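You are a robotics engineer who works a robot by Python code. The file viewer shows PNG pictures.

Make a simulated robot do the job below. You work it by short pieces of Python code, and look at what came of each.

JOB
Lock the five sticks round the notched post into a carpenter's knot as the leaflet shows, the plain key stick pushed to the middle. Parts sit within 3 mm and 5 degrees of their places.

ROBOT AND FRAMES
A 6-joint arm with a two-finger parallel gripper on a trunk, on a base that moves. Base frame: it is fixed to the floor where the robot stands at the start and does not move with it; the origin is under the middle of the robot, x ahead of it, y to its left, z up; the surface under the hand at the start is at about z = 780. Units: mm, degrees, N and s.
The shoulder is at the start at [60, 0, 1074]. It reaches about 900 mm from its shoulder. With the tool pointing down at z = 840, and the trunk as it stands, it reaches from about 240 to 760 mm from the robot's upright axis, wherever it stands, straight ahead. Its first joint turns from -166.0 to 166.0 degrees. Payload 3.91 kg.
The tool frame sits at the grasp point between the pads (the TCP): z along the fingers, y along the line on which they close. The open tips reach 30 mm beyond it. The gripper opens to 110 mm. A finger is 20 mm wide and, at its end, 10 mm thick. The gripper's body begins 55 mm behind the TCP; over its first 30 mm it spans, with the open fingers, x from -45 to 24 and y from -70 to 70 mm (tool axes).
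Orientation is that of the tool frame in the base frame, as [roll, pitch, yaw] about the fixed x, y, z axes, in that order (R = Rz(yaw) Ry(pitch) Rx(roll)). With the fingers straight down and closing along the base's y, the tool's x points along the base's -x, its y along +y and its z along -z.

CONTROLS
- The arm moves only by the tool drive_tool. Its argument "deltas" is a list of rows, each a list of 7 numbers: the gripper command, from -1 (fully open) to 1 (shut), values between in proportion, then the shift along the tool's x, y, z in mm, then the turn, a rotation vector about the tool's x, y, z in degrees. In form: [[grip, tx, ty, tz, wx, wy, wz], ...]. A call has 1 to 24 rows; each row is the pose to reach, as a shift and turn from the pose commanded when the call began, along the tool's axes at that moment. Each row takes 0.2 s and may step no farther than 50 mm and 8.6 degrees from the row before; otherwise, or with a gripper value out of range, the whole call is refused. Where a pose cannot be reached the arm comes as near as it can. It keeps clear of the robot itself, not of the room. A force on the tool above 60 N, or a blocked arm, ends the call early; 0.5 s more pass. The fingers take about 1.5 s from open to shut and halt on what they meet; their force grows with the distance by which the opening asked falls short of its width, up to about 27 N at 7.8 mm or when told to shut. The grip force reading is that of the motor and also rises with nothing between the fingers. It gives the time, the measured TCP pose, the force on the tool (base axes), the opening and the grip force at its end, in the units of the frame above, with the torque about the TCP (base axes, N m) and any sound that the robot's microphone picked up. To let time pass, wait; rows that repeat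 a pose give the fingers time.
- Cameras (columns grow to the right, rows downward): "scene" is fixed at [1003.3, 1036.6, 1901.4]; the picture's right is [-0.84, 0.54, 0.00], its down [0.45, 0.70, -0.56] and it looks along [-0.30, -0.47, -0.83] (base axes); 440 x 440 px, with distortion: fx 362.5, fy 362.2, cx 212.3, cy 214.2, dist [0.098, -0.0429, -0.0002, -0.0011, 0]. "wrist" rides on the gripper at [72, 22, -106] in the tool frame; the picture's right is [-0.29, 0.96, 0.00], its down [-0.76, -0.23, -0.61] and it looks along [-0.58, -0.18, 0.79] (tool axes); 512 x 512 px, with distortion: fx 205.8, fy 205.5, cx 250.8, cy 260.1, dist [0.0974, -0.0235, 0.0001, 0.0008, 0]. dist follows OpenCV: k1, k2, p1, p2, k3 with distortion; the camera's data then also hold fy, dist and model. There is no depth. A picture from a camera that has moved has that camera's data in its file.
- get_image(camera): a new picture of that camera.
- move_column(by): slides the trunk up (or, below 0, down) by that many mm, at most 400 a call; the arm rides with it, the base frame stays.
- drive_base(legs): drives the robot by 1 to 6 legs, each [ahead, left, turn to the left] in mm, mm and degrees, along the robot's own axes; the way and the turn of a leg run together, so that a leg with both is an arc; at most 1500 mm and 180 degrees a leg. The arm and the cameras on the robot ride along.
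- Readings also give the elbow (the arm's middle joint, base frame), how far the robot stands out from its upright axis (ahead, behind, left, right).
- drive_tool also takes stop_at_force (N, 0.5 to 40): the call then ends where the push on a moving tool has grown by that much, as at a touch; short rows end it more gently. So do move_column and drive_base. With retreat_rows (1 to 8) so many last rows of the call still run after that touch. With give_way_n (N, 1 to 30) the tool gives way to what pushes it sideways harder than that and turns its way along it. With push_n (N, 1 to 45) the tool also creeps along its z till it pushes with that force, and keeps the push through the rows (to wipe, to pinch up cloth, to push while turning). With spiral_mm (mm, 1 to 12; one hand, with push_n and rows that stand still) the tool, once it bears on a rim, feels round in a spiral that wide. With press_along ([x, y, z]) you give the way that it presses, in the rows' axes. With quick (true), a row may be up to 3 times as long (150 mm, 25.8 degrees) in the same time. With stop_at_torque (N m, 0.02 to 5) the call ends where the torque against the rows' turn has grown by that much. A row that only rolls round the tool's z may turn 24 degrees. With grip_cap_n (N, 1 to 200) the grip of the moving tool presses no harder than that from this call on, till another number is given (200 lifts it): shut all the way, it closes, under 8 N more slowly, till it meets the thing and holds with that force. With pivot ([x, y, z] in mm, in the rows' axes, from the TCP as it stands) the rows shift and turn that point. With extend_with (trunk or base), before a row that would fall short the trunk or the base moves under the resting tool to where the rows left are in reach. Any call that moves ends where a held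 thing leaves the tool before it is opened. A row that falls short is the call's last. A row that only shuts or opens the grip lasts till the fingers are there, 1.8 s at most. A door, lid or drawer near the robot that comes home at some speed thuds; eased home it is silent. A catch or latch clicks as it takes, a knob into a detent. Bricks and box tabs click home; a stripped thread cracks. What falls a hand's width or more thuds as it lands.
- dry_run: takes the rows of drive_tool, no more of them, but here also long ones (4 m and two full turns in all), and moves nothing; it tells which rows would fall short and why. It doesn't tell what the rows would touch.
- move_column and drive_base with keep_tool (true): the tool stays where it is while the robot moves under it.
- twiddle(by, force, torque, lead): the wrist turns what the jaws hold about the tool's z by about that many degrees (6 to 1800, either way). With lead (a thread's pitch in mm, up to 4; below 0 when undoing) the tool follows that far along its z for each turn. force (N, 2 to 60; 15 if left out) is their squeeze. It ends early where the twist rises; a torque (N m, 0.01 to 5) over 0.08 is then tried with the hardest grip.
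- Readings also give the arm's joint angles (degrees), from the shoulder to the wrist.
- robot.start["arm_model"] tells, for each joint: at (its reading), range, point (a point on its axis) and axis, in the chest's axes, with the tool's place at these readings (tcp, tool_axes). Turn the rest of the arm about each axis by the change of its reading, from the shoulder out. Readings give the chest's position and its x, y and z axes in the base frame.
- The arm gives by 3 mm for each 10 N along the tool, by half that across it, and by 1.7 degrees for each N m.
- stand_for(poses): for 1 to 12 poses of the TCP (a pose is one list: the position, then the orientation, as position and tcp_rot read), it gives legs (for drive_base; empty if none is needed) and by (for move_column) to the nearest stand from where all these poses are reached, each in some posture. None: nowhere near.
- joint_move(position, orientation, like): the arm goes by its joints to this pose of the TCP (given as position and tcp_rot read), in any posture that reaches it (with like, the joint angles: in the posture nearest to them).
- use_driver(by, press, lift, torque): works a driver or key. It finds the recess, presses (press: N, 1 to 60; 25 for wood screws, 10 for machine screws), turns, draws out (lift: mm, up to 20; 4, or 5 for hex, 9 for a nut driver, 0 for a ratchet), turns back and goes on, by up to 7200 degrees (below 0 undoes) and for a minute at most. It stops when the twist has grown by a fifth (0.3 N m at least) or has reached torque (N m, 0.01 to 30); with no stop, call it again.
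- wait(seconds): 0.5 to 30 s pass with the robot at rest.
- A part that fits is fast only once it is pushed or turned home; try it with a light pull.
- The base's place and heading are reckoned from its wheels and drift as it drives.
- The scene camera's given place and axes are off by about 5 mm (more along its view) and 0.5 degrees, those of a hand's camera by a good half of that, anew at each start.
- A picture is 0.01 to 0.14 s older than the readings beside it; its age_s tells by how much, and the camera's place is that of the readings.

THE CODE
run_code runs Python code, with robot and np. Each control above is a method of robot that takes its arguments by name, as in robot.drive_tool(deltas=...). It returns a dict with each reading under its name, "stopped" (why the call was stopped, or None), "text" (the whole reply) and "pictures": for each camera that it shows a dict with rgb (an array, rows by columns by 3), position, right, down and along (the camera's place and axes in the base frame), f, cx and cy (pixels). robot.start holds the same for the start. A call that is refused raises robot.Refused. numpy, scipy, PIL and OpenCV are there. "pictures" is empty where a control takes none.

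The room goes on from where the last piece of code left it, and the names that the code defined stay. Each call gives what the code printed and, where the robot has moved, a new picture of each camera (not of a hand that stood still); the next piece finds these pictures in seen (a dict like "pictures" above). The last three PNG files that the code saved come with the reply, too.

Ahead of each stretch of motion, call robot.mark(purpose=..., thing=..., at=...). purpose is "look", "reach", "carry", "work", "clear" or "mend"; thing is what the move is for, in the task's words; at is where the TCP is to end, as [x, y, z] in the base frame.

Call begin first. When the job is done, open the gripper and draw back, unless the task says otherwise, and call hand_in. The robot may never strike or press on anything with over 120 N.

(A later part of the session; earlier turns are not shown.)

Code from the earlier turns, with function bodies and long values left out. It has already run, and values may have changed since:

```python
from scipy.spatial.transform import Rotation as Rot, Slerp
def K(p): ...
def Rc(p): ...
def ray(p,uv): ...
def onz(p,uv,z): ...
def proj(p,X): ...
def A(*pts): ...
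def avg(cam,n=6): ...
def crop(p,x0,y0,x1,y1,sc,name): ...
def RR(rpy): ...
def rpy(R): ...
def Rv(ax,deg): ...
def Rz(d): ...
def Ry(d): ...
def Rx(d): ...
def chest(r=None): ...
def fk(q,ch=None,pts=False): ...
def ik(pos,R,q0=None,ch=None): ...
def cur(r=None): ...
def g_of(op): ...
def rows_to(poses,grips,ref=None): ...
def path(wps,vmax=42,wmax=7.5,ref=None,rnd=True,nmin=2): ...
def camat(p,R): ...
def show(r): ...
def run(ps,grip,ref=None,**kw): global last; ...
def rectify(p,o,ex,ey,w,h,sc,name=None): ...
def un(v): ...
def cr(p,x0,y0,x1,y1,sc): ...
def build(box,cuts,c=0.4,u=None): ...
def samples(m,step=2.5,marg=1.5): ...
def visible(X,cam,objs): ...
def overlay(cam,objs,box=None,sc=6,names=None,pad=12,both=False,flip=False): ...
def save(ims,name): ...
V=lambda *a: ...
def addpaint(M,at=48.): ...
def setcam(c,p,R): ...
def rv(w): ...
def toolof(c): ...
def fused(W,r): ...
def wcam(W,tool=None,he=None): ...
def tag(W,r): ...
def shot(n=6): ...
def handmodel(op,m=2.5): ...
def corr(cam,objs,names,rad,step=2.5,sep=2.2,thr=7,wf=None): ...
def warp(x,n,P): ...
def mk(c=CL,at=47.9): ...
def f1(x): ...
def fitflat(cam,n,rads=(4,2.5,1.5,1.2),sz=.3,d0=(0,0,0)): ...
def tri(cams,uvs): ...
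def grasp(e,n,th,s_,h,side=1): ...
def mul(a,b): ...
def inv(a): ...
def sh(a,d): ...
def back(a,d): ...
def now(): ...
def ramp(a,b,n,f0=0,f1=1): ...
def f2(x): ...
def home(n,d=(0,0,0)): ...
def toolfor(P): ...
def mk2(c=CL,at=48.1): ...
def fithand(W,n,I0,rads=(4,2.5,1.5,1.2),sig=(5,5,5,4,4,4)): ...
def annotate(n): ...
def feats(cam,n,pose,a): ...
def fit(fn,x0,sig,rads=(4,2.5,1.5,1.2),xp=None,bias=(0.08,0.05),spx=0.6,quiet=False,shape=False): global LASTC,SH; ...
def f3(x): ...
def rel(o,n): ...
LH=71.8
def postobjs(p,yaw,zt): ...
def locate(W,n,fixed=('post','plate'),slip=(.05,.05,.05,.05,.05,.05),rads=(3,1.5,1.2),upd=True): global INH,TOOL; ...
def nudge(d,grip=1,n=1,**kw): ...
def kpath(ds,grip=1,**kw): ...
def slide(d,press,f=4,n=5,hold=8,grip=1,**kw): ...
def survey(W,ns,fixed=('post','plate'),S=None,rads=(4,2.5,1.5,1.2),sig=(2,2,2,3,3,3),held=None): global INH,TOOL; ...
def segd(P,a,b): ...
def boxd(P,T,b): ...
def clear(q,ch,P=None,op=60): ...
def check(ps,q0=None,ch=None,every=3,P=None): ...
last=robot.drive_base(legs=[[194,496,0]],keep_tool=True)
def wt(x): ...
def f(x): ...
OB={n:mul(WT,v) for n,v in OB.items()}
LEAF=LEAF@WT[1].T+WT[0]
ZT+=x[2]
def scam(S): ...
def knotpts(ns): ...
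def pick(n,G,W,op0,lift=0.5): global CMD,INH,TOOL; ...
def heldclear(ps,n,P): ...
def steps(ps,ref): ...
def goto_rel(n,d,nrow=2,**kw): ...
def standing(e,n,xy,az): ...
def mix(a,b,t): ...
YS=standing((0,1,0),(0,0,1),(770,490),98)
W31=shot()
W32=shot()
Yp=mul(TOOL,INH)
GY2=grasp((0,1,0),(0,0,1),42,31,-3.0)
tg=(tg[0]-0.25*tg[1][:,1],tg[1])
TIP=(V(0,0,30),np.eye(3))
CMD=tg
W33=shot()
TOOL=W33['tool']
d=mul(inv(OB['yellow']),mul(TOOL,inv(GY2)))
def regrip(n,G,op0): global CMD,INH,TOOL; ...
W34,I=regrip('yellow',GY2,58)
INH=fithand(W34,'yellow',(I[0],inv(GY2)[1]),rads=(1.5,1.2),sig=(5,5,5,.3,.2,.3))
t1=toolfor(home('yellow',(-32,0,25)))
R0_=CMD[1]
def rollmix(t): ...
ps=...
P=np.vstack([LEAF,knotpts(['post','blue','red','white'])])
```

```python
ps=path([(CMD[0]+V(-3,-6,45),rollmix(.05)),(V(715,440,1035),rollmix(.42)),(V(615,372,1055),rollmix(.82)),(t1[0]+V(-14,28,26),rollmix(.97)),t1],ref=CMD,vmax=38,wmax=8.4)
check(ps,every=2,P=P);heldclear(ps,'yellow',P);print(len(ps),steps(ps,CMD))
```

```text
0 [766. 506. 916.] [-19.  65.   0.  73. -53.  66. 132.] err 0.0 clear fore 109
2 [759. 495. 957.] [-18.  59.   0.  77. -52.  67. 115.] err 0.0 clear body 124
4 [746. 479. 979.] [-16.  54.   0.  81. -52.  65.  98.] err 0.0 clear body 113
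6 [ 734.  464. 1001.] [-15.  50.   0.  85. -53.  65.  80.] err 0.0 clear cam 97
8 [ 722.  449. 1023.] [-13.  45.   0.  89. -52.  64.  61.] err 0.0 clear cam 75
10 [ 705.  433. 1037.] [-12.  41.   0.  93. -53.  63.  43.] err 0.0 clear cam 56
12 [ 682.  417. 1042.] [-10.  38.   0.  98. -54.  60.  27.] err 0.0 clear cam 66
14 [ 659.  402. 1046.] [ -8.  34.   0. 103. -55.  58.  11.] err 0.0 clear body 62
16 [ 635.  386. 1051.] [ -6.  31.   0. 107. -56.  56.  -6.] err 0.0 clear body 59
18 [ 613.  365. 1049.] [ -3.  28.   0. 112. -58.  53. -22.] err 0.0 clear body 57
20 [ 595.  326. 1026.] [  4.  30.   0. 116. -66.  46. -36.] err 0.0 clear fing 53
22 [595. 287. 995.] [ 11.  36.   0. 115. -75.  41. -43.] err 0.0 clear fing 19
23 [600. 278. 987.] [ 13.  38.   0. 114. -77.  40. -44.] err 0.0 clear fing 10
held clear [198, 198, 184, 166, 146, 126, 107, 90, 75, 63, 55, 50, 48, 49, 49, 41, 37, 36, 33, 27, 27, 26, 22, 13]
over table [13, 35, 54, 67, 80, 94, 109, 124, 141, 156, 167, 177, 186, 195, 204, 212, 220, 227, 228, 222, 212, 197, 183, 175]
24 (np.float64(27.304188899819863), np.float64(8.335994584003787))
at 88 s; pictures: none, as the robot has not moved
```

```python
robot.mark(purpose='carry',thing='yellow stick',at=toolfor(home('yellow'))[0].tolist())
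run(ps,1,ref=CMD);CMD=t1
W35=shot();INH=fithand(W35,'yellow',INH,rads=(2,1.2),sig=(1,1,1,.3,.2,.3))
L=survey(W35,['blue','red'],held='yellow',sig=(.5,.5,.5,.7,.7,.7))
save(overlay(L[0][0],OB,names=['blue','post','red','yellow'],sc=5),'a.png')
```

```text
t 93.5 pos [598.5, 277.0, 985.5] rot [-179.6, -42.1, -81.8] F [0.9, -0.2, -1.0] T [0.01, 0.0, -0.01] op 25.2 gf 27.6 stop None q [12.9, 37.9, 0.0, 113.9, -77.4, 39.8, -43.3] chest [192.8, 483.6, 1143.0] []
n 98 med|e| 0.084 bias 0.08 cost/n 0.0250
yellow in hand d [-0.03  0.04  0.02  0.06 -0.02  0.05] sd [0.13 0.26 0.43 0.23 0.19 0.11]
n 311 med|e| 0.098 bias 0.03 cost/n 0.0293
tool d [ 0.68 -0.7   0.44 -0.02 -0.03 -0.  ]
blue from home [ 0.   -0.17 -0.07] [ 0.14 -1.22  0.43] sd [0.38 0.33 0.44 0.62 0.68 0.44]
red from home [-0.37  0.05 -0.58] [-0.06 -0.99  0.07] sd [0.21 0.24 0.38 0.47 0.38 0.2 ]
held yellow [-32.85  -1.38  24.99] [-0.1  -0.27 -0.03] slip [ 0.01 -0.    0.    0.   -0.    0.01]
at 94 s; pictures: scene, wrist, a.png
```

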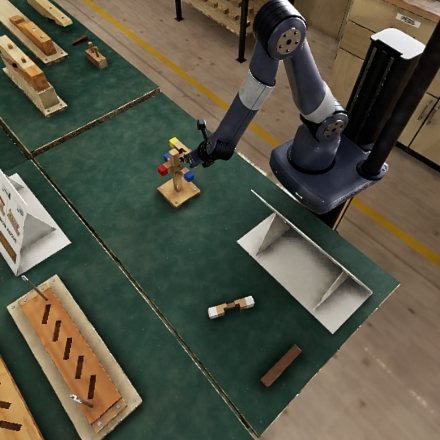

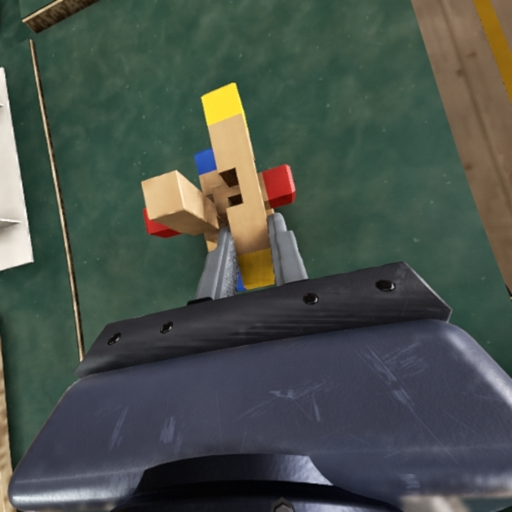

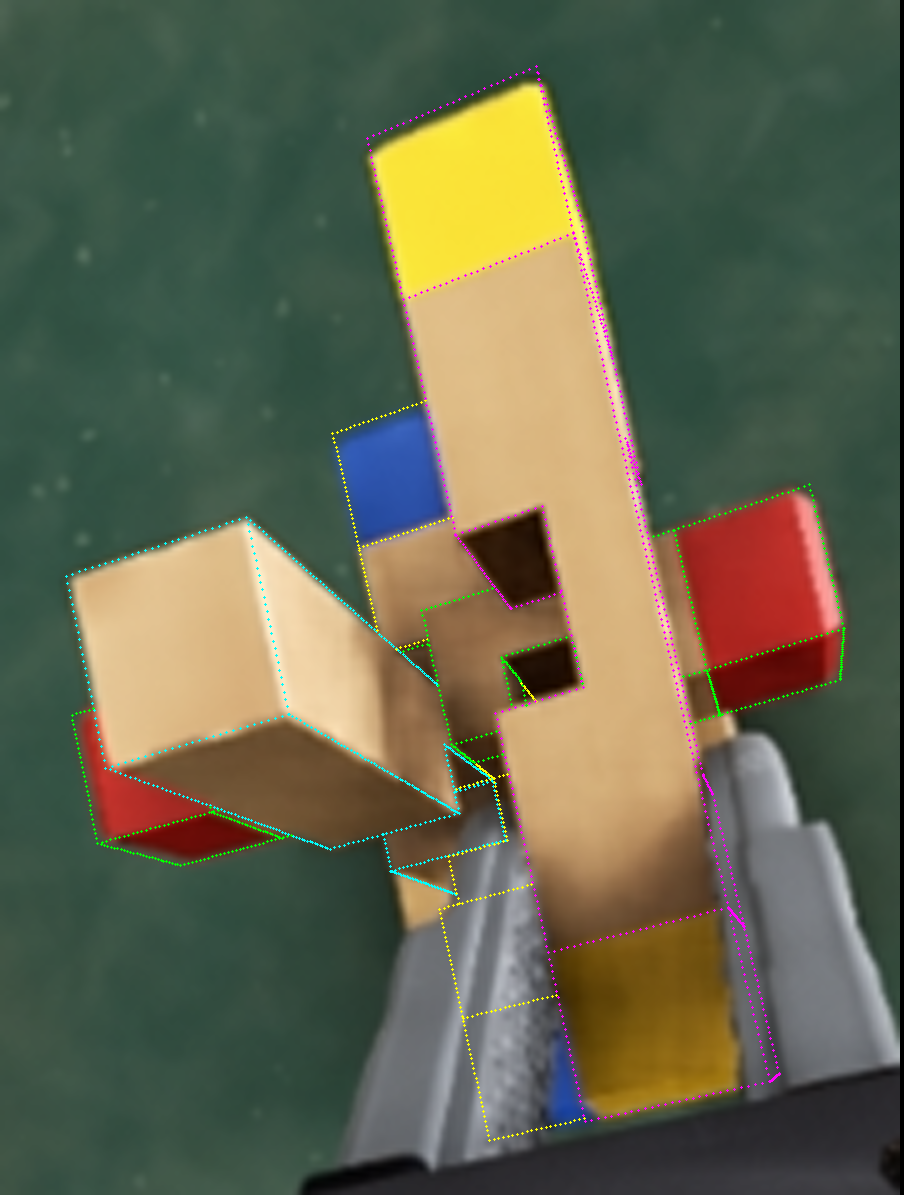

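```python
robot.mark(purpose='work',thing='yellow stick',at=toolfor(home('yellow'))[0].tolist())
t1=toolfor(home('yellow',(-14.4,0,18.5)))
run(path([t1],ref=TOOL,vmax=10),1,ref=TOOL)
W36=shot();c,o=locate(W36,'yellow',fixed=('post','plate','blue','red'))
```

```text
t 94.8 pos [616.9, 281.2, 979.9] rot [179.8, -41.7, -81.4] F [0.5, -0.6, -1.2] T [0.04, 0.0, 0.0] op 25.2 gf 27.5 stop None q [11.6, 40.2, 0.0, 110.4, -74.4, 40.7, -45.5] chest [192.9, 483.6, 1143.0] []
n 300 med|e| 0.113 bias 0.03 cost/n 0.0279
tool d [ 0.82 -0.25 -0.32 -0.04 -0.01 -0.02] [0.14 0.12 0.21] slip [-0.  0. -0.  0. -0.  0.]
yellow from home [-13.9    0.64  17.82] [ 0.25  0.19 -0.09]
at 95 s; pictures: scene, wrist
```

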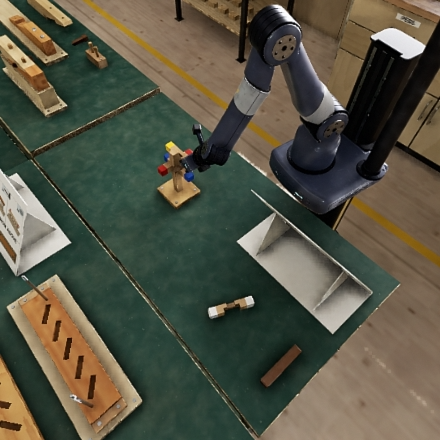

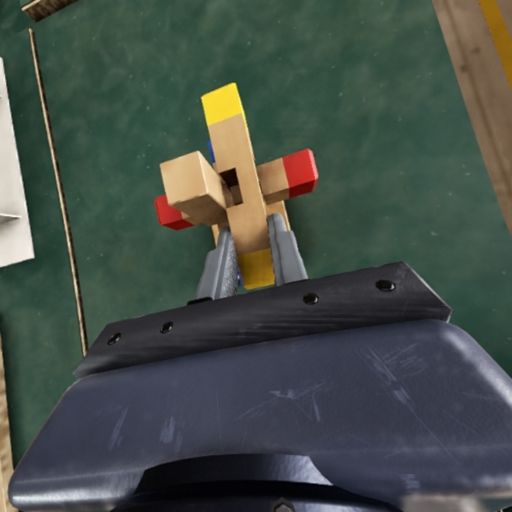

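```python
r=slide((0,-.6,0),(1,0,0),f=4,n=2,hold=8)
W37=shot();c,o=locate(W37,'yellow',fixed=('post','plate','blue','red'),slip=(.2,.2,.2,.4,.2,.3))
```

```text
t 96.9 pos [618.3, 280.4, 979.4] rot [179.6, -41.8, -81.8] F [-4.5, -0.5, 0.4] T [-0.02, 0.0, -0.18] op 25.2 gf 26.8 stop None q [11.5, 40.5, 0.0, 109.8, -73.7, 41.1, -46.1] chest [192.4, 483.5, 1143.0] []
n 295 med|e| 0.107 bias 0.02 cost/n 0.0298
tool d [ 0.74 -0.33  0.17 -0.03  0.03 -0.01] [0.14 0.12 0.22] slip [-0.01 -0.   -0.   -0.   -0.01 -0.02]
yellow from home [-12.89  -0.36  18.33] [ 0.18  0.35 -0.52]
at 97 s; pictures: scene, wrist
```

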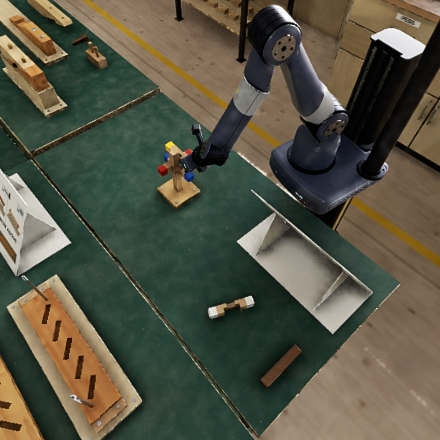

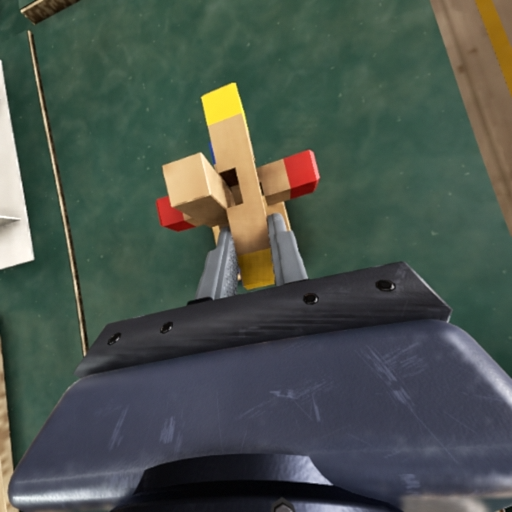

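```python
r=slide((0,.6,0),(1,0,0),f=4,n=3,hold=7)
W38=shot();c,o=locate(W38,'yellow',fixed=('post','plate','blue','red'),slip=(.2,.2,.2,.4,.2,.3))
```

```text
t 99.3 pos [626.0, 282.2, 980.5] rot [179.8, -41.8, -81.4] F [-0.3, 0.0, 0.3] T [0.03, 0.0, -0.01] op 25.2 gf 27.0 stop None q [11.1, 40.7, 0.0, 108.8, -72.9, 41.2, -47.0] chest [192.9, 483.6, 1143.0] []
n 333 med|e| 0.119 bias 0.03 cost/n 0.0346
tool d [ 0.34 -0.94 -0.34 -0.04  0.04  0.01] [0.12 0.12 0.21] slip [ 0.    0.01 -0.   -0.   -0.01 -0.  ]
yellow from home [-5.52  0.54 18.81] [ 0.23  0.23 -0.07]
at 99 s; pictures: scene, wrist
```

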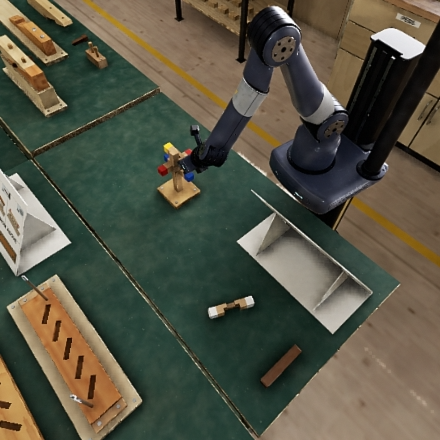

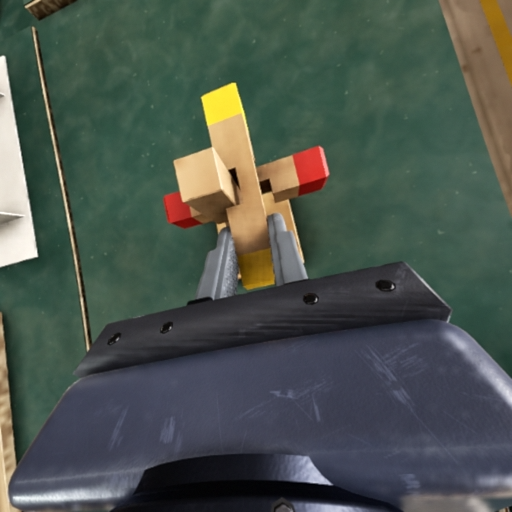

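```python
goto_rel('yellow',(-.4,0.05,14.8),3)
W39=shot();L=survey(W39,['red'],held='yellow',sig=(.5,.5,.5,.7,.7,.7))
```

```text
t 100.3 pos [631.8, 283.8, 976.1] rot [179.8, -41.8, -81.5] F [0.5, 0.0, 0.2] T [0.02, 0.03, 0.0] op 25.2 gf 26.7 stop None q [10.8, 41.8, 0.0, 107.8, -72.7, 41.3, -46.9] chest [192.9, 483.6, 1143.0] []
n 348 med|e| 0.093 bias 0.03 cost/n 0.0303
tool d [ 0.47 -0.82 -0.09 -0.01  0.02 -0.  ]
red from home [-0.25  0.29 -0.25] [-0.05 -0.88  0.02] sd [0.15 0.23 0.32 0.34 0.37 0.19]
held yellow [ 0.18  0.64 14.75] [ 0.24  0.17 -0.1 ] slip [-0.01 -0.01  0.01 -0.01 -0.   -0.  ]
at 100 s; pictures: scene, wrist
```

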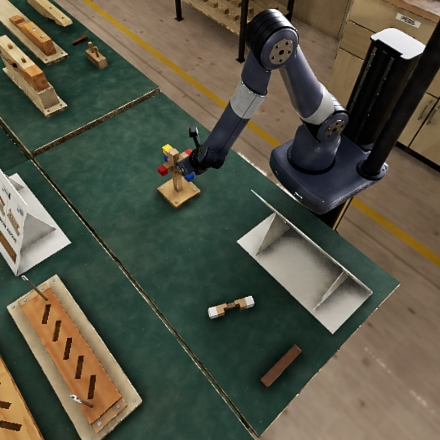

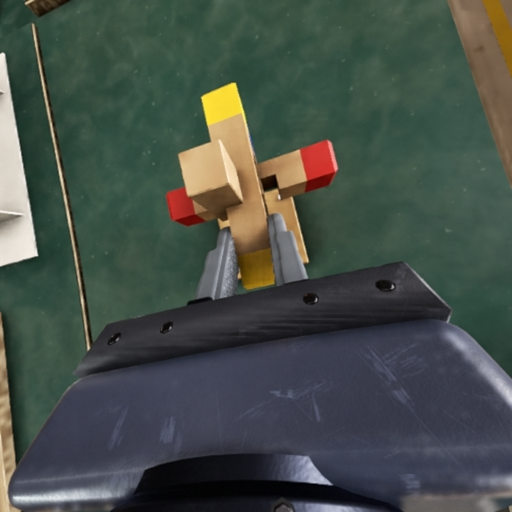

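```python
r=slide((-.55,-.55,-.8),(0,0,-1),f=3,n=1,hold=8)
W40=shot();c,o=locate(W40,'yellow',fixed=('post','plate'),slip=(.2,.2,.4,.6,.2,.3));L=survey(W40,['red'],held='yellow',sig=(.5,.5,.5,1,1,.7))
```

```text
t 102.2 pos [630.4, 282.1, 969.2] rot [179.8, -41.8, -81.4] F [0.5, 1.4, -0.3] T [0.0, 0.0, 0.06] op 25.2 gf 27.3 stop None q [11.0, 42.9, 0.0, 107.8, -74.1, 41.0, -45.3] chest [192.9, 483.8, 1143.0] []
n 172 med|e| 0.069 bias 0.02 cost/n 0.0222
tool d [ 0.66  0.01  0.05 -0.01 -0.    0.  ] [0.19 0.22 0.32] slip [ 0.01  0.02 -0.02 -0.07  0.   -0.01]
yellow from home [-0.2   0.02  7.93] [ 0.12  0.19 -0.08]
n 355 med|e| 0.088 bias 0.02 cost/n 0.0246
tool d [ 0.66  0.01  0.05 -0.01 -0.    0.  ]
red from home [-0.27  0.25 -0.23] [-0.11 -0.85 -0.01] sd [0.15 0.21 0.31 0.32 0.37 0.2 ]
held yellow [-0.2   0.03  7.92] [ 0.11  0.19 -0.08] slip [ 0.  0. -0. -0. -0. -0.]
at 102 s; pictures: scene, wrist
```

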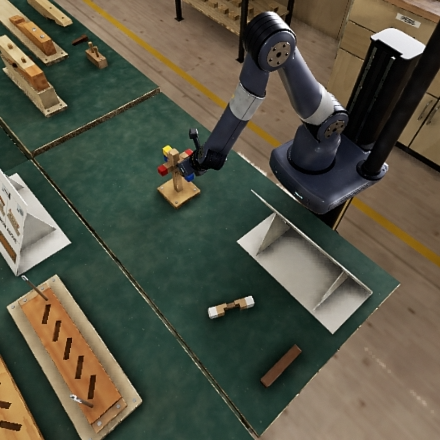

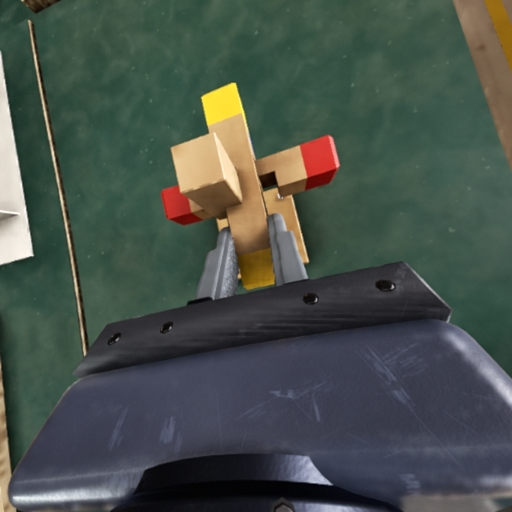

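```python
kpath([(0,0,-3),(0,0,-5.5),(0,0,-7.3),(0,0,-8.3)],stop_at_force=4)
W41=shot();L=survey(W41,['red'],held='yellow',sig=(.5,.5,.5,1,1,.7))
```

```text
t 103.4 pos [630.9, 282.3, 963.1] rot [179.8, -41.8, -81.4] F [-1.3, 3.5, 0.6] T [-0.01, 0.05, 0.04] op 25.2 gf 27.1 stop None q [11.0, 44.1, 0.0, 107.8, -75.5, 40.6, -43.5] chest [192.9, 483.8, 1143.0] []
n 363 med|e| 0.085 bias 0.03 cost/n 0.0262
tool d [ 0.92 -0.26 -0.11 -0.03 -0.    0.01]
red from home [-0.26  0.33 -0.28] [-0.03 -0.72 -0.17] sd [0.14 0.21 0.28 0.31 0.34 0.19]
held yellow [-0.36 -0.    0.11] [ 0.15  0.18 -0.05] slip [ 0.01  0.   -0.    0.    0.   -0.01]
at 103 s; pictures: scene, wrist
```

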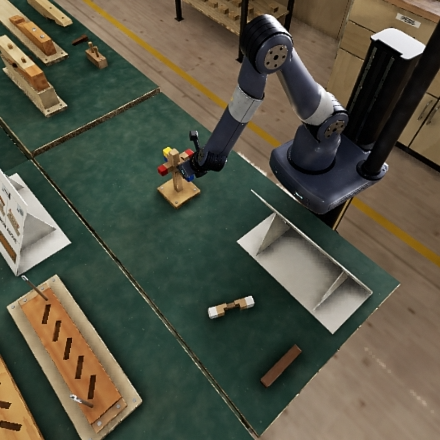

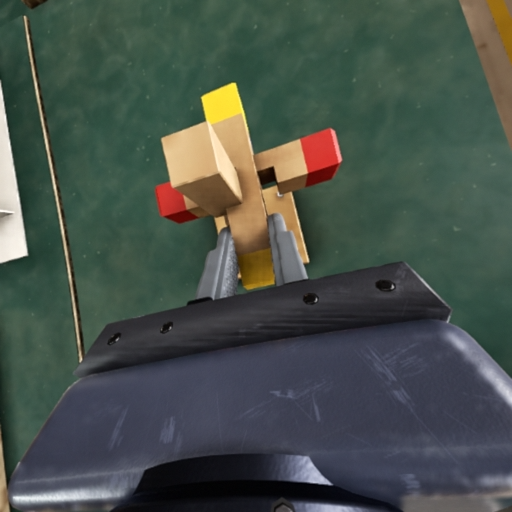

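```python
t0_=sh(TOOL,OB['post'][1]@V(0,.4,-.3));t1=back(t0_,45);t2=(t1[0]+V(40,22,22),t1[1])
robot.mark(purpose='clear',thing='yellow stick',at=t2[0].tolist())
ps=path([t1,t2],ref=t0_,vmax=22);check(ps)
run([t0_]+ps,g_of(48),ref=TOOL);CMD=t2
W42=shot();L=survey(W42,['blue','red','yellow'],S=avg('scene'),sig=(1,1,1,2,2,2))
save([overlay(L[0][0],OB,names=['blue','red','yellow'],sc=6),overlay(L[1][0],OB,names=['blue','red','yellow'],sc=12)],'a.png')
```

```text
0 [631. 287. 967.] [ 10.  43.   0. 108. -74.  41. -44.] err 0.0 clear fore 93
3 [ 638.  317. 1000.] [  5.  38.   0. 107. -65.  46. -51.] err 0.0 clear fore 97
6 [ 667.  334. 1017.] [  3.  38.   0. 102. -59.  50. -56.] err 0.0 clear body 111
t 105.9 pos [665.9, 334.7, 1017.9] rot [179.7, -41.8, -81.3] F [0.0, -0.2, 0.0] T [-0.02, -0.02, 0.03] op 48.0 gf 0.0 stop None q [2.5, 38.3, 0.0, 102.1, -59.5, 49.5, -56.1] chest [192.9, 483.8, 1143.0] []
n 1066 med|e| 0.124 bias 0.02 cost/n 0.0203
tool d [ 0.74  0.38 -0.72  0.01  0.03  0.02]
blue from home [ 0.51 -0.2  -0.3 ] [-0.15 -1.04 -0.38] sd [0.78 0.96 0.94 1.74 1.88 1.12]
red from home [0.21 0.6  0.14] [ 0.07 -1.28  0.05] sd [0.14 0.36 0.48 0.39 0.45 0.28]
yellow from home [-0.5   0.29 -0.21] [ 0.16  0.28 -0.04] sd [0.26 0.46 0.72 0.41 1.19 0.15]
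at 106 s; pictures: scene, wrist, a.png
```

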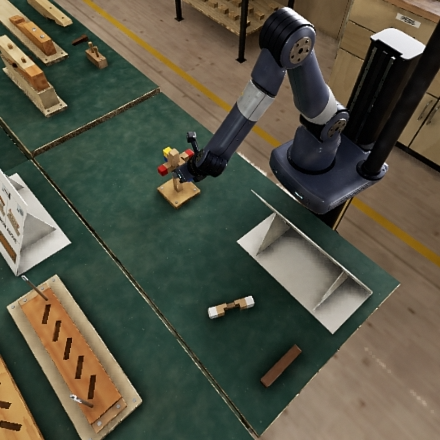

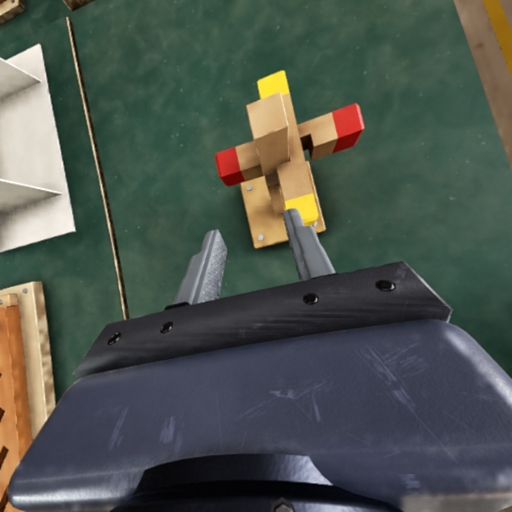

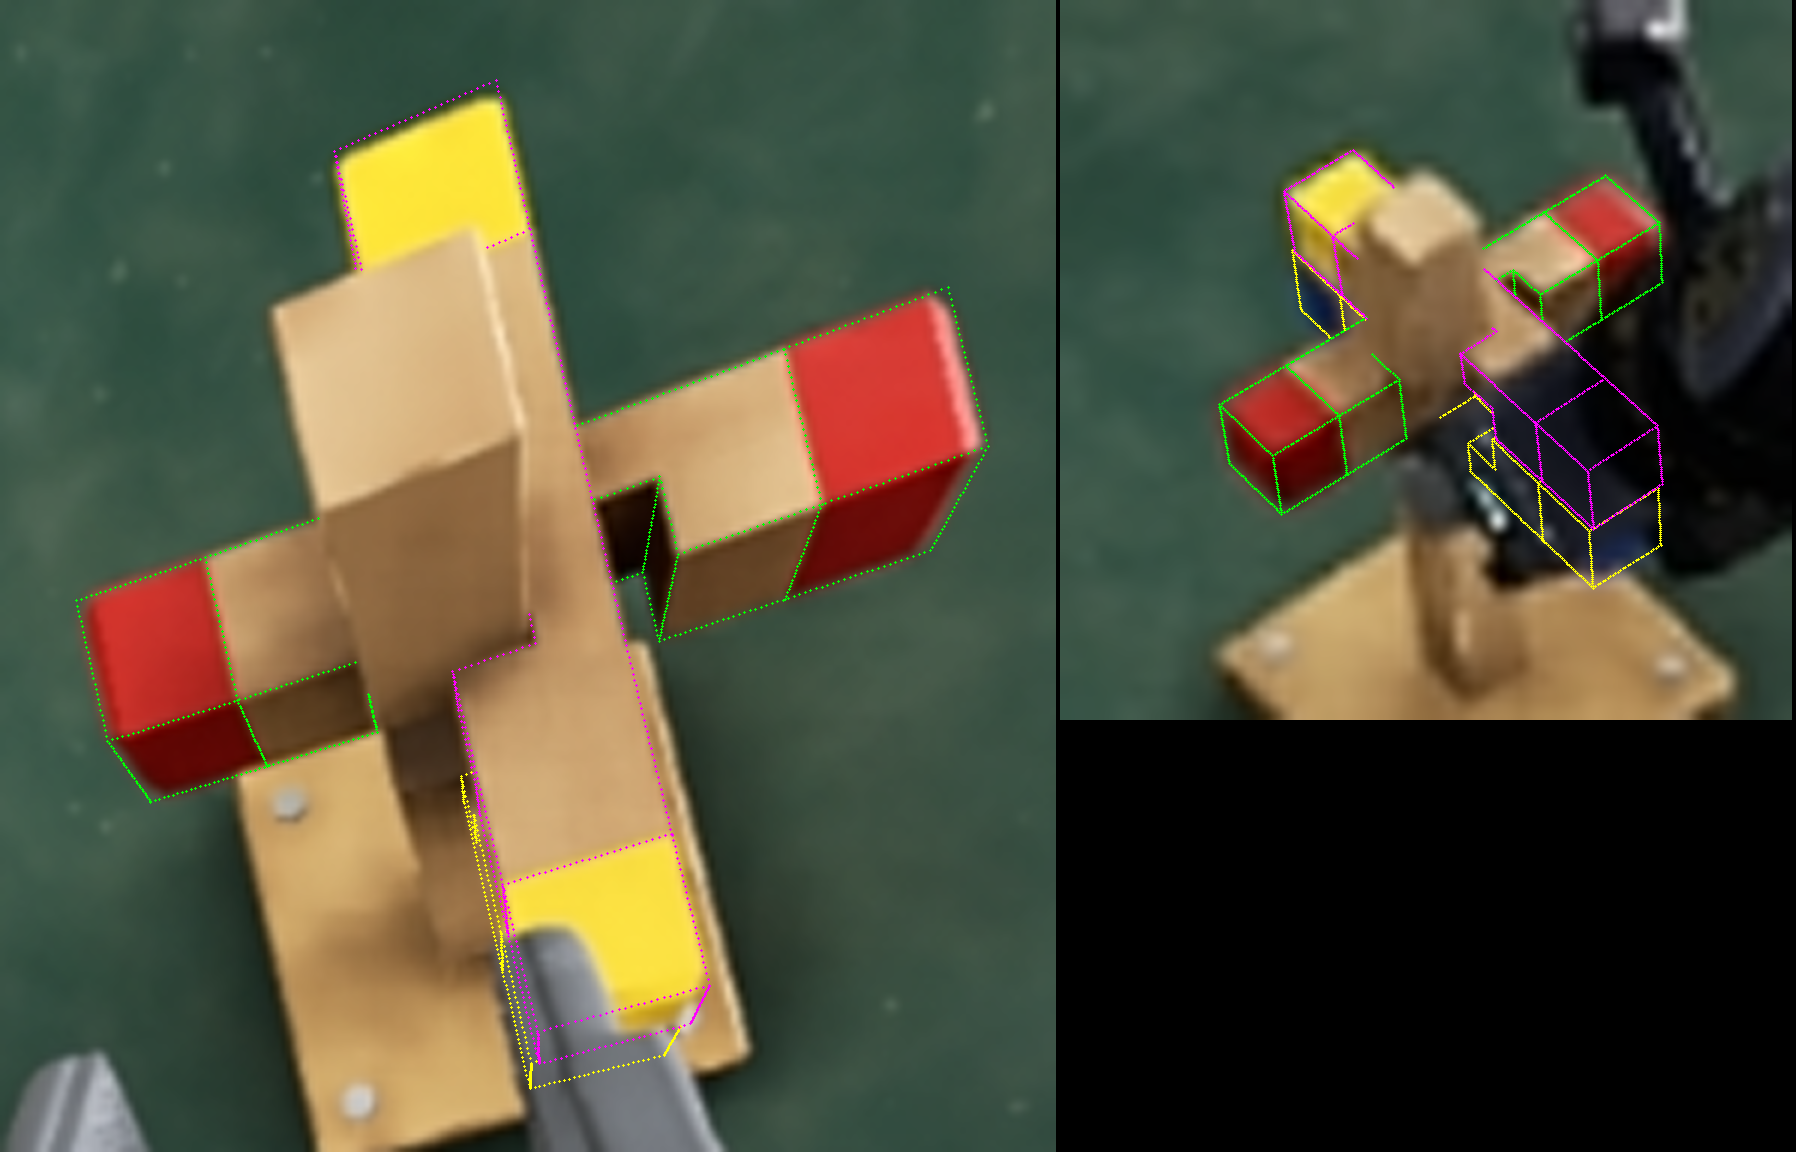

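```python
OB['blue']=mul(home('blue',(0,-.2,-.3)),(np.zeros(3),Ry(-1)))
P=np.vstack([LEAF,knotpts(['post','blue','red','yellow'])])
def evalp(ps,q):
    mc=999;ms=0;me=0;tot=np.zeros(7);m5=999
    for p,R in ps:
        q2,e=ik(p,R,q);ms=max(ms,np.abs(q2-q).max());tot+=np.abs(q2-q);q=q2;me=max(me,e);m5=min(m5,abs(q[5]))
        cl=clear(q,None,P);cl.pop('fing');mc=min(mc,min(cl.values()))
    return q,'n%d clr%d step%d err%d tot%d j5min%d'%(len(ps),mc,ms,me,tot.sum(),m5)
def wplan(spot,az,th1,th2,s1):
    G1=grasp((0,0,1),(0,1,0),th1,40,-10.4+10*np.sin(np.radians(th1)),s1);G2=grasp((0,0,1),(-1,0,0),th2,38,-10+10*np.sin(np.radians(th2)))
    WS=standing((0,0,1),(0,1,0),spot,az);a=mul(OB['white'],G1);b=mul(WS,G1);c=mul(WS,G2);d=mul(home('white',(-32,24,0)),G2)
    p1=path([sh(back(a,15),(0,0,28))],ref=TOOL,vmax=40)
    p2=path([(a[0]+V(0,-5,35),mix(a[1],b[1],.03)),((a[0]+b[0])/2*[1,1,0]+V(0,0,930),mix(a[1],b[1],.55)),sh(b,(0,0,25)),sh(b,(0,0,5))],ref=a,vmax=30,wmax=8)
    p3=path([sh(back(b,45),(0,0,10)),((back(b,75)[0]+back(c,75)[0])/2,mix(b[1],c[1],.5)),back(c,45),c],ref=b,vmax=28,wmax=8.2)
    p4=path([sh(c,(-8,-8,25)),(mul(home('white',(-40,110,0)),G2)[0],mix(c[1],d[1],.8)),d],ref=c,vmax=30)
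    return G1,G2,WS,[p1,p2,p3,p4]
for cfg in [((790,430),98,20,45,1),((790,430),98,20,45,-1),((790,430),98,20,65,1),((790,430),98,20,65,-1),((820,480),98,20,60,-1),((790,440),75,20,55,-1),((790,440),75,20,55,1),((820,540),225,20,50,1),((820,540),225,20,50,-1)]:
    q=np.array(last['joint angles']);print(cfg)
    for ps in wplan(*cfg)[3]:
        q,t=evalp(ps,q);print('   ',q.round(),t)
```

```text
((790, 430), 98, 20, 45, 1)
    [-19.  82.   0.  34.  11.  81.  31.] n18 clr79 step6 err0 tot329 j5min51
    [-17.  76.   0.  65. -70.  80. 142.] n17 clr80 step9 err0 tot320 j5min59
    [   4.   53.    0.  101. -164.   15.  156.] n17 clr1 step17 err46 tot328 j5min14
    [ 56.  37.   0. 117. -92. -40.  37.] n14 clr54 step104 err94 tot410 j5min2
((790, 430), 98, 20, 45, -1)
    [ -19.   82.    0.   34.   11.   81. -149.] n14 clr76 step9 err0 tot333 j5min46
    [-17.  76.   0.  65. -70.  80. -38.] n17 clr80 step9 err0 tot320 j5min59
    [ 12.  55.   0. 102. -35. -24.  18.] n22 clr52 step27 err0 tot400 j5min4
    [ 56.  37.   0. 117. -92. -40.  37.] n14 clr18 step7 err0 tot205 j5min23
((790, 430), 98, 20, 65, 1)
    [-19.  82.   0.  34.  11.  81.  31.] n18 clr79 step6 err0 tot329 j5min51
    [-17.  76.   0.  65. -70.  80. 142.] n17 clr80 step9 err0 tot320 j5min59
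    [  9.  52.   0.  91.  30.  14. -44.] n18 clr63 step68 err0 tot540 j5min7
    [ 46.  32.   0. 111.  45.  29. -93.] n14 clr44 step8 err0 tot220 j5min15
((790, 430), 98, 20, 65, -1)
    [ -19.   82.    0.   34.   11.   81. -149.] n14 clr76 step9 err0 tot333 j5min46
    [-17.  76.   0.  65. -70.  80. -38.] n17 clr80 step9 err0 tot320 j5min59
    [  9.  52.   0.  91.  30.  14. -44.] n21 clr79 step13 err0 tot331 j5min14
    [ 46.  32.   0. 111.  45.  29. -93.] n14 clr44 step8 err0 tot220 j5min15
((820, 480), 98, 20, 60, -1)
    [ -19.   82.    0.   34.   11.   81. -149.] n14 clr76 step9 err0 tot333 j5min46
    [-21.  81.   0.  53. -67.  85. -45.] n17 clr80 step8 err0 tot305 j5min62
    [  3.  54.   0.  89.  37.   9. -46.] n21 clr79 step16 err0 tot380 j5min8
    [  49.   33.    0.  113.   58.   30. -107.] n16 clr46 step13 err0 tot299 j5min9
((790, 440), 75, 20, 55, -1)
    [ -19.   82.    0.   34.   11.   81. -149.] n14 clr76 step9 err0 tot333 j5min46
    [-15.  86.   0.  40. -56. 100. -45.] n19 clr75 step7 err0 tot293 j5min69
    [   2.   52.    0.   98. -121.    9.  133.] n21 clr68 step35 err0 tot547 j5min8
    [  51.   34.    0.  115. -110.  -32.   59.] n14 clr49 step101 err48 tot506 j5min0
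((790, 440), 75, 20, 55, 1)
    [-19.  82.   0.  34.  11.  81.  31.] n18 clr79 step6 err0 tot329 j5min51
    [-15.  86.   0.  40. -56. 100. 135.] n19 clr75 step7 err0 tot293 j5min69
    [   2.   52.    0.   98. -121.    9.  133.] n17 clr61 step9 err0 tot341 j5min9
    [  51.   34.    0.  115. -110.  -32.   59.] n14 clr49 step101 err48 tot506 j5min0
((820, 540), 225, 20, 50, 1)
    [-19.  82.   0.  34.  11.  81.  31.] n18 clr79 step6 err0 tot329 j5min51
    [  13.   69.    0.   89.  113.   60. -159.] n17 clr32 step33 err0 tot545 j5min19
    [   5.   86.    0.   21.   26.  104. -140.] n17 clr9 step10 err0 tot312 j5min60
    [  54.   35.    0.  116.   80.   35. -133.] n20 clr13 step10 err0 tot345 j5min35
((820, 540), 225, 20, 50, -1)
    [ -19.   82.    0.   34.   11.   81. -149.] n14 clr76 step9 err0 tot333 j5min46
    [  13.   69.    0.   89.  -67.  -60. -159.] n17 clr32 step100 err44 tot628 j5min9
    [   5.   86.    0.   21. -154. -104.   40.] n22 clr16 step19 err0 tot566 j5min34
    [  54.   35.    0.  116. -100.  -35.   47.] n20 clr13 step10 err0 tot345 j5min35
at 106 s; pictures: none, as the robot has not moved
```

```python
WCFG=((790,430),98,20,65,-1);GW1,GW2,WS,PS=wplan(*WCFG)
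robot.mark(purpose='reach',thing='white stick',at=mul(OB['white'],GW1)[0].tolist())
check(PS[0],P=P,every=4);print(steps(PS[0],TOOL))
run(PS[0],g_of(48),ref=TOOL);CMD=PS[0][-1]
W43=shot();print(CMD[0],W43['tool'][0])
Wn=fitflat(wcam(W43),'white',sz=.7)
save(overlay(wcam(W43),dict(OB,white=Wn),names=['white'],sc=6,both=True,pad=25),'a.png')
```

```text
0 [ 670.  346. 1012.] [  2.  39.   0. 101. -57.  49. -59.] err 0.0 clear fing 36
4 [710. 462. 963.] [ -7.  46.   0.  91. -33.  47. -91.] err 0.0 clear body 77
8 [752. 587. 910.] [ -13.   59.    0.   72.   -7.   56. -125.] err 0.0 clear body 138
12 [791. 703. 861.] [ -18.   79.    0.   39.   10.   78. -147.] err 0.0 clear up 107
13 [795. 714. 856.] [ -19.   82.    0.   34.   11.   81. -149.] err 0.0 clear up 95
(np.float64(35.36204917867685), np.float64(7.200285263132043))
t 109.1 pos [795.5, 714.9, 854.1] rot [179.8, 19.6, -15.3] F [0.5, 0.1, 0.3] T [-0.03, -0.01, -0.01] op 48.0 gf 0.2 stop None q [-18.8, 81.7, 0.0, 34.8, 11.1, 80.0, -149.0] chest [193.4, 484.1, 1143.7] []
[794.72 714.19 856.08] [794.6  714.94 855.1 ]
n 150 med|e| 0.106 bias 0.07 cost/n 0.0205
white [739.71 729.46 792.89] [90.    0.   74.42] d [-1.62  0.5   0.12 -0.11] [0.35 0.21 0.35 0.13]
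at 109 s; pictures: scene, wrist, a.png
```

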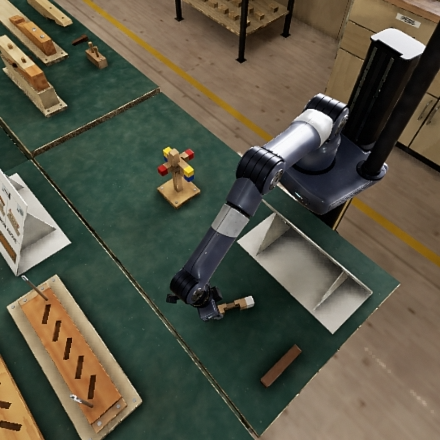

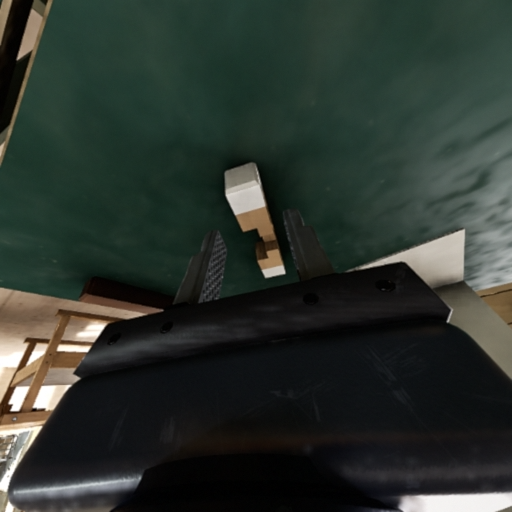

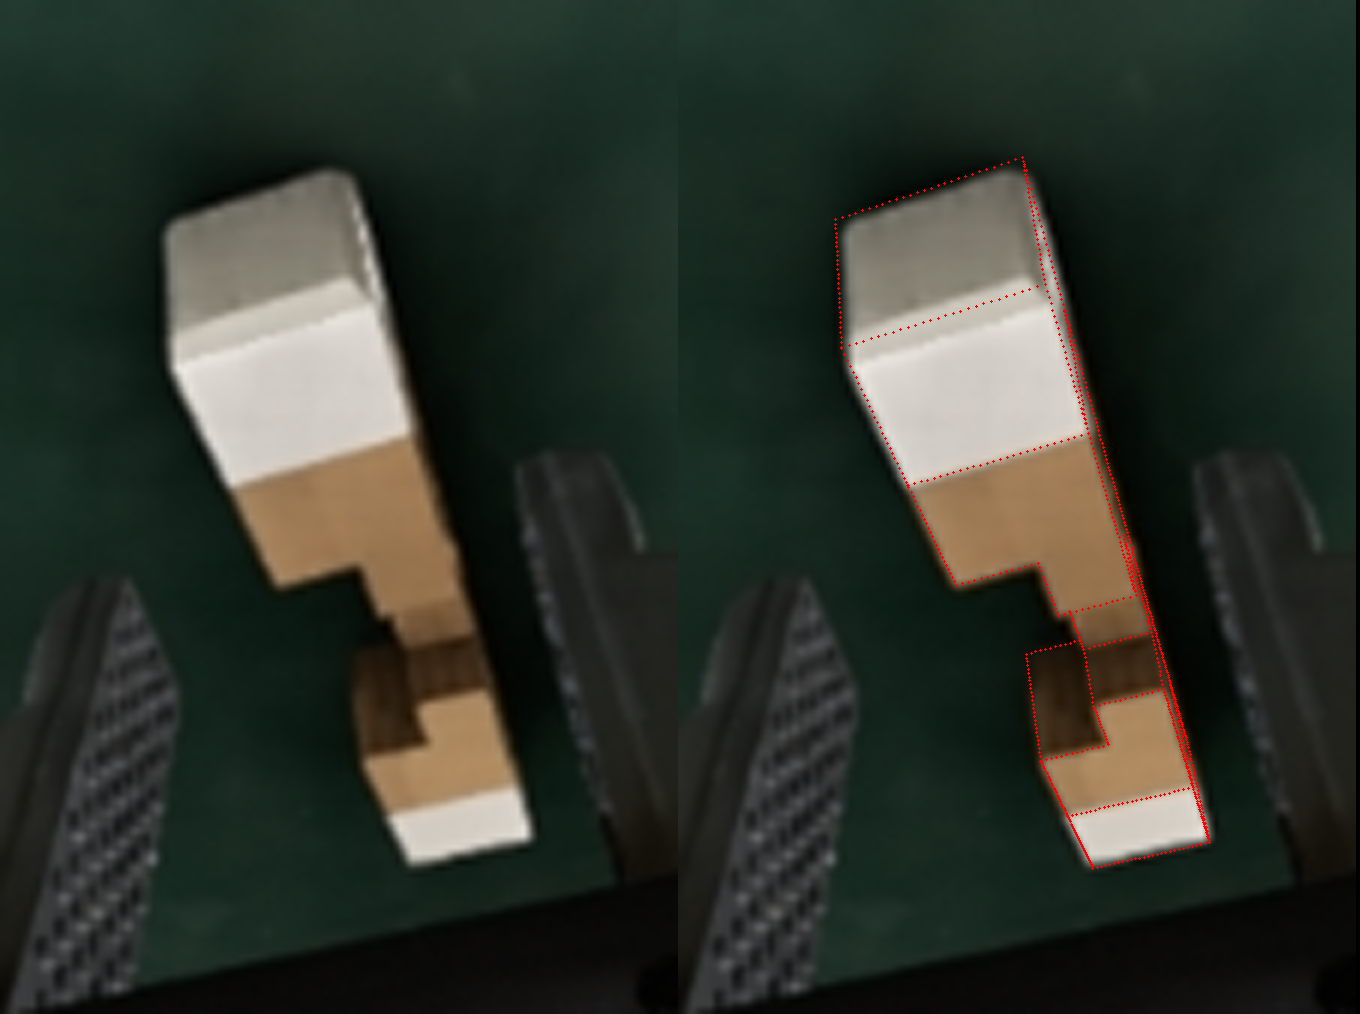

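```python
OB['white']=Wn
W44=pick('white',GW1,W43,48,lift=0)
ts=toolfor(WS);a=CMD
ps=path([(a[0]+V(0,-5,35),mix(a[1],ts[1],.03)),((a[0]+ts[0])/2*[1,1,0]+V(0,0,935),mix(a[1],ts[1],.55)),sh(ts,(0,0,25)),sh(ts,(0,0,5))],ref=a,vmax=30,wmax=8)
check(ps,every=3,P=P);heldclear(ps,'white',P);print(len(ps),steps(ps,CMD))
```

```text
t 111.2 pos [787.7, 715.0, 814.8] rot [-179.9, 20.1, -15.9] F [1.0, 0.7, 0.5] T [0.0, 0.0, 0.0] op 24.9 gf 26.9 stop None q [-18.9, 85.9, 0.0, 33.7, 11.8, 77.3, -149.1] chest [193.4, 484.1, 1143.6] []
[788.19 716.2  814.1 ] [788.49 715.44 814.8 ]
n 54 med|e| 0.122 bias 0.08 cost/n 0.0377
white in hand d [-0.37 -0.57 -0.71 -0.21  0.11  0.08] sd [0.35 0.61 0.73 0.64 0.3  0.8 ]
world rot change [ 0.1  -0.08 -0.2 ]
n 54 med|e| 0.124 bias 0.08 cost/n 0.0377
white in hand d [-0.02  0.03 -0.02 -0.    0.    0.  ] sd [0.22 0.51 0.63 0.15 0.13 0.15]
0 [788. 715. 824.] [ -19.   84.    0.   35.   11.   77. -148.] err 0.0 clear up 84
3 [788. 677. 872.] [ -20.   72.    0.   51.   -1.   67. -134.] err 0.0 clear fore 130
6 [788. 624. 908.] [ -21.   64.    0.   63.  -22.   60. -108.] err 0.0 clear fore 143
9 [788. 567. 934.] [-22.  62.   0.  69. -43.  62. -80.] err 0.0 clear fore 135
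12 [787. 503. 931.] [-20.  67.   0.  70. -60.  70. -55.] err 0.0 clear fore 108
15 [787. 451. 918.] [-17.  75.   0.  66. -70.  80. -39.] err 0.0 clear fore 85
16 [787. 451. 908.] [-17.  76.   0.  66. -70.  80. -38.] err 0.0 clear fore 81
held clear [151, 150, 146, 139, 134, 132, 134, 139, 145, 153, 165, 181, 202, 199, 185, 177, 177]
over table [8, 20, 28, 28, 28, 29, 30, 34, 36, 34, 28, 25, 23, 22, 20, 15, 5]
17 (np.float64(22.105915144051725), np.float64(7.82304677659288))
at 111 s; pictures: scene, wrist
```

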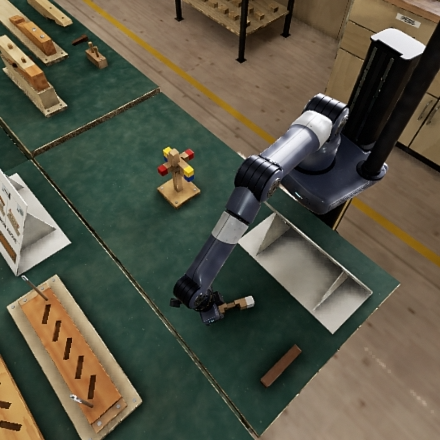

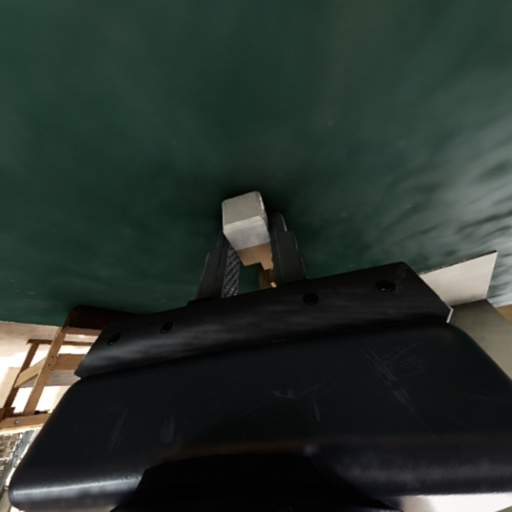

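```python
robot.mark(purpose='carry',thing='white stick',at=ts[0].tolist())
run(ps,1,ref=CMD);CMD=ps[-1]
W45=shot();TOOL=W45['tool'];I=fithand(W45,'white',INH)
Yp=mul(TOOL,I);tilt=np.degrees(Rot.from_matrix(Yp[1]@WS[1].T).as_rotvec());print(Yp[0]-WS[0],tilt)
if not last['stopped'] and np.abs(tilt[:2]).max()<1.5:
    h=mul(TOOL,INH)[0][2]-WS[0][2]
    run([sh(TOOL,(0,0,-d)) for d in(h*.4,h-1.5,h-.3,h+.7,h+1.7,h+2.7)],1,ref=TOOL,stop_at_force=3)
    W46=shot();TOOL=W46['tool'];I=fithand(W46,'white',INH)
    Yp=mul(TOOL,INH);print(Yp[0]-WS[0],np.degrees(Rot.from_matrix(Yp[1]@WS[1].T).as_rotvec()))
```

```text
t 114.9 pos [788.6, 450.2, 906.8] rot [179.3, -69.8, -81.4] F [-0.2, -0.6, -1.3] T [0.02, 0.0, -0.02] op 24.9 gf 27.0 stop None q [-16.7, 75.9, 0.0, 65.7, -70.1, 79.7, -38.7] chest [193.4, 483.9, 1143.6] []
n 58 med|e| 0.166 bias 0.07 cost/n 0.0390
white in hand d [-0.2   0.47  0.47  0.08 -0.04 -0.42] sd [0.24 0.49 0.61 0.37 0.22 0.66]
[-0.15 -0.38  5.18] [ 0.16  0.31 -0.57]
t 116.7 pos [787.6, 450.7, 903.4] rot [179.3, -69.6, -81.5] F [0.4, 0.0, -1.4] T [0.01, 0.02, 0.0] op 24.9 gf 27.4 stop stopped in row 6: the force on the tool changed by as much as was asked; the commanded pose now lies on the row's line, as far along as the tool got q [-16.7, 76.4, 0.0, 65.5, -70.1, 79.5, -38.4] chest [193.2, 483.9, 1143.6] []
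n 58 med|e| 0.170 bias 0.08 cost/n 0.0388
white in hand d [-0.2   0.53  0.42  0.2  -0.02 -0.42] sd [0.24 0.48 0.61 0.37 0.22 0.65]
[-0.7  -0.8   0.65] [ 0.2   0.38 -0.15]
at 117 s; pictures: scene, wrist
```

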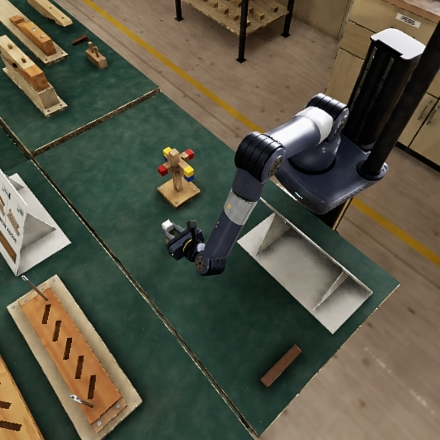

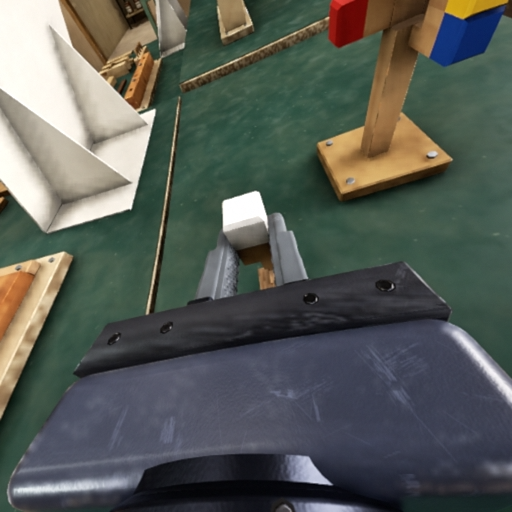

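```python
OB['white']=(V(Yp[0][0]-.4,Yp[0][1]+.2,ZT+LH),WS[1])
tg=mul(OB['white'],GW2);t0_=sh(TOOL,(0,0,-.6));A0=mul(t0_,TIP);A1=mul(tg,TIP)
wp=[]
for t in np.linspace(0,1,9)[1:-1]:
    wp.append((A0[0]+(A1[0]-A0[0])*t+V(0,0,10*np.sin(np.pi*t)),Rz(-90*t**1.3)@TOOL[1]@Ry(-95*(1-(1-t)**1.2))))
print(np.degrees(Rot.from_matrix((Rz(-90)@TOOL[1]@Ry(-95)).T@tg[1]).magnitude()))
ps=[mul(T,inv(TIP)) for T in path(wp+[A1],ref=A0,wmax=8)];check(ps,every=2,P=P)
Pw=knotpts(['white'])
print([round(min(boxd(Pw,T,b) for b in([[-10,10],[37,52],[-55,30]],[[-10,10],[-52,-37],[-55,30]],[[-45,24],[-70,70],[-100,-55]]))) for T in ps],len(ps),steps(ps,t0_))
```

```text
0.4954581511372331
0 [787. 450. 905.] [-16.  76.   0.  65. -68.  78. -40.] err 0.0 clear fore 85
2 [790. 448. 913.] [-13.  71.   0.  64. -56.  74. -46.] err 0.0 clear fore 111
4 [793. 444. 921.] [ -9.  67.   0.  62. -42.  71. -51.] err 0.0 clear fore 136
6 [795. 439. 926.] [ -5.  65.   0.  61. -29.  69. -54.] err 0.0 clear fore 154
8 [794. 434. 929.] [ -0.  62.   0.  62. -18.  65. -54.] err 0.0 clear cam 155
10 [792. 430. 930.] [  4.  60.   0.  66.  -7.  59. -52.] err 0.0 clear cam 132
12 [789. 426. 928.] [  8.  57.   0.  72.   3.  49. -50.] err 0.0 clear cam 108
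14 [784. 425. 925.] [ 10.  54.   0.  80.  13.  36. -48.] err 0.0 clear cam 85
16 [779. 426. 920.] [ 10.  52.   0.  88.  24.  22. -46.] err 0.0 clear cam 87
18 [777. 428. 917.] [  9.  52.   0.  92.  30.  14. -45.] err 0.0 clear body 96
[23, 22, 21, 20, 19, 18, 17, 17, 16, 16, 16, 17, 17, 18, 19, 20, 22, 24, 24] 19 (np.float64(5.143619676743284), np.float64(7.728956920114314))
at 117 s; pictures: none, as the robot has not moved
```

```python
robot.mark(purpose='reach',thing='white stick',at=tg[0].tolist())
run([t0_,t0_]+ps,[1]+[g_of(74)]*(len(ps)-1)+[g_of(66),g_of(58)],ref=TOOL);CMD=tg
W47=shot();TOOL=W47['tool'];OB['white']=fitflat(wcam(W47),'white',sz=1)
d=mul(inv(OB['white']),mul(TOOL,inv(GW2)));print('hand off by',d[0],np.degrees(Rot.from_matrix(d[1]).as_rotvec()))
save(overlay(wcam(W47),OB,names=['white'],sc=6,both=True,pad=25),'a.png')
```

```text
t 122.5 pos [777.1, 427.5, 916.3] rot [-179.8, 25.0, -171.9] F [-0.5, 0.1, -0.7] T [-0.01, 0.0, 0.01] op 58.4 gf 0.0 stop None q [9.2, 52.0, 0.0, 91.9, 29.9, 13.8, -44.6] chest [193.7, 483.4, 1143.5] []
n 172 med|e| 0.110 bias 0.08 cost/n 0.0318
white [789.33 430.22 852.47] [0.  0.  7.7] d [ 0.44  0.82  0.75 -0.3 ] [0.25 0.15 0.25 0.73]
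hand off by [-1.3  -0.71 -1.11] [-0.18  0.05  0.37]
at 123 s; pictures: scene, wrist, a.png
```

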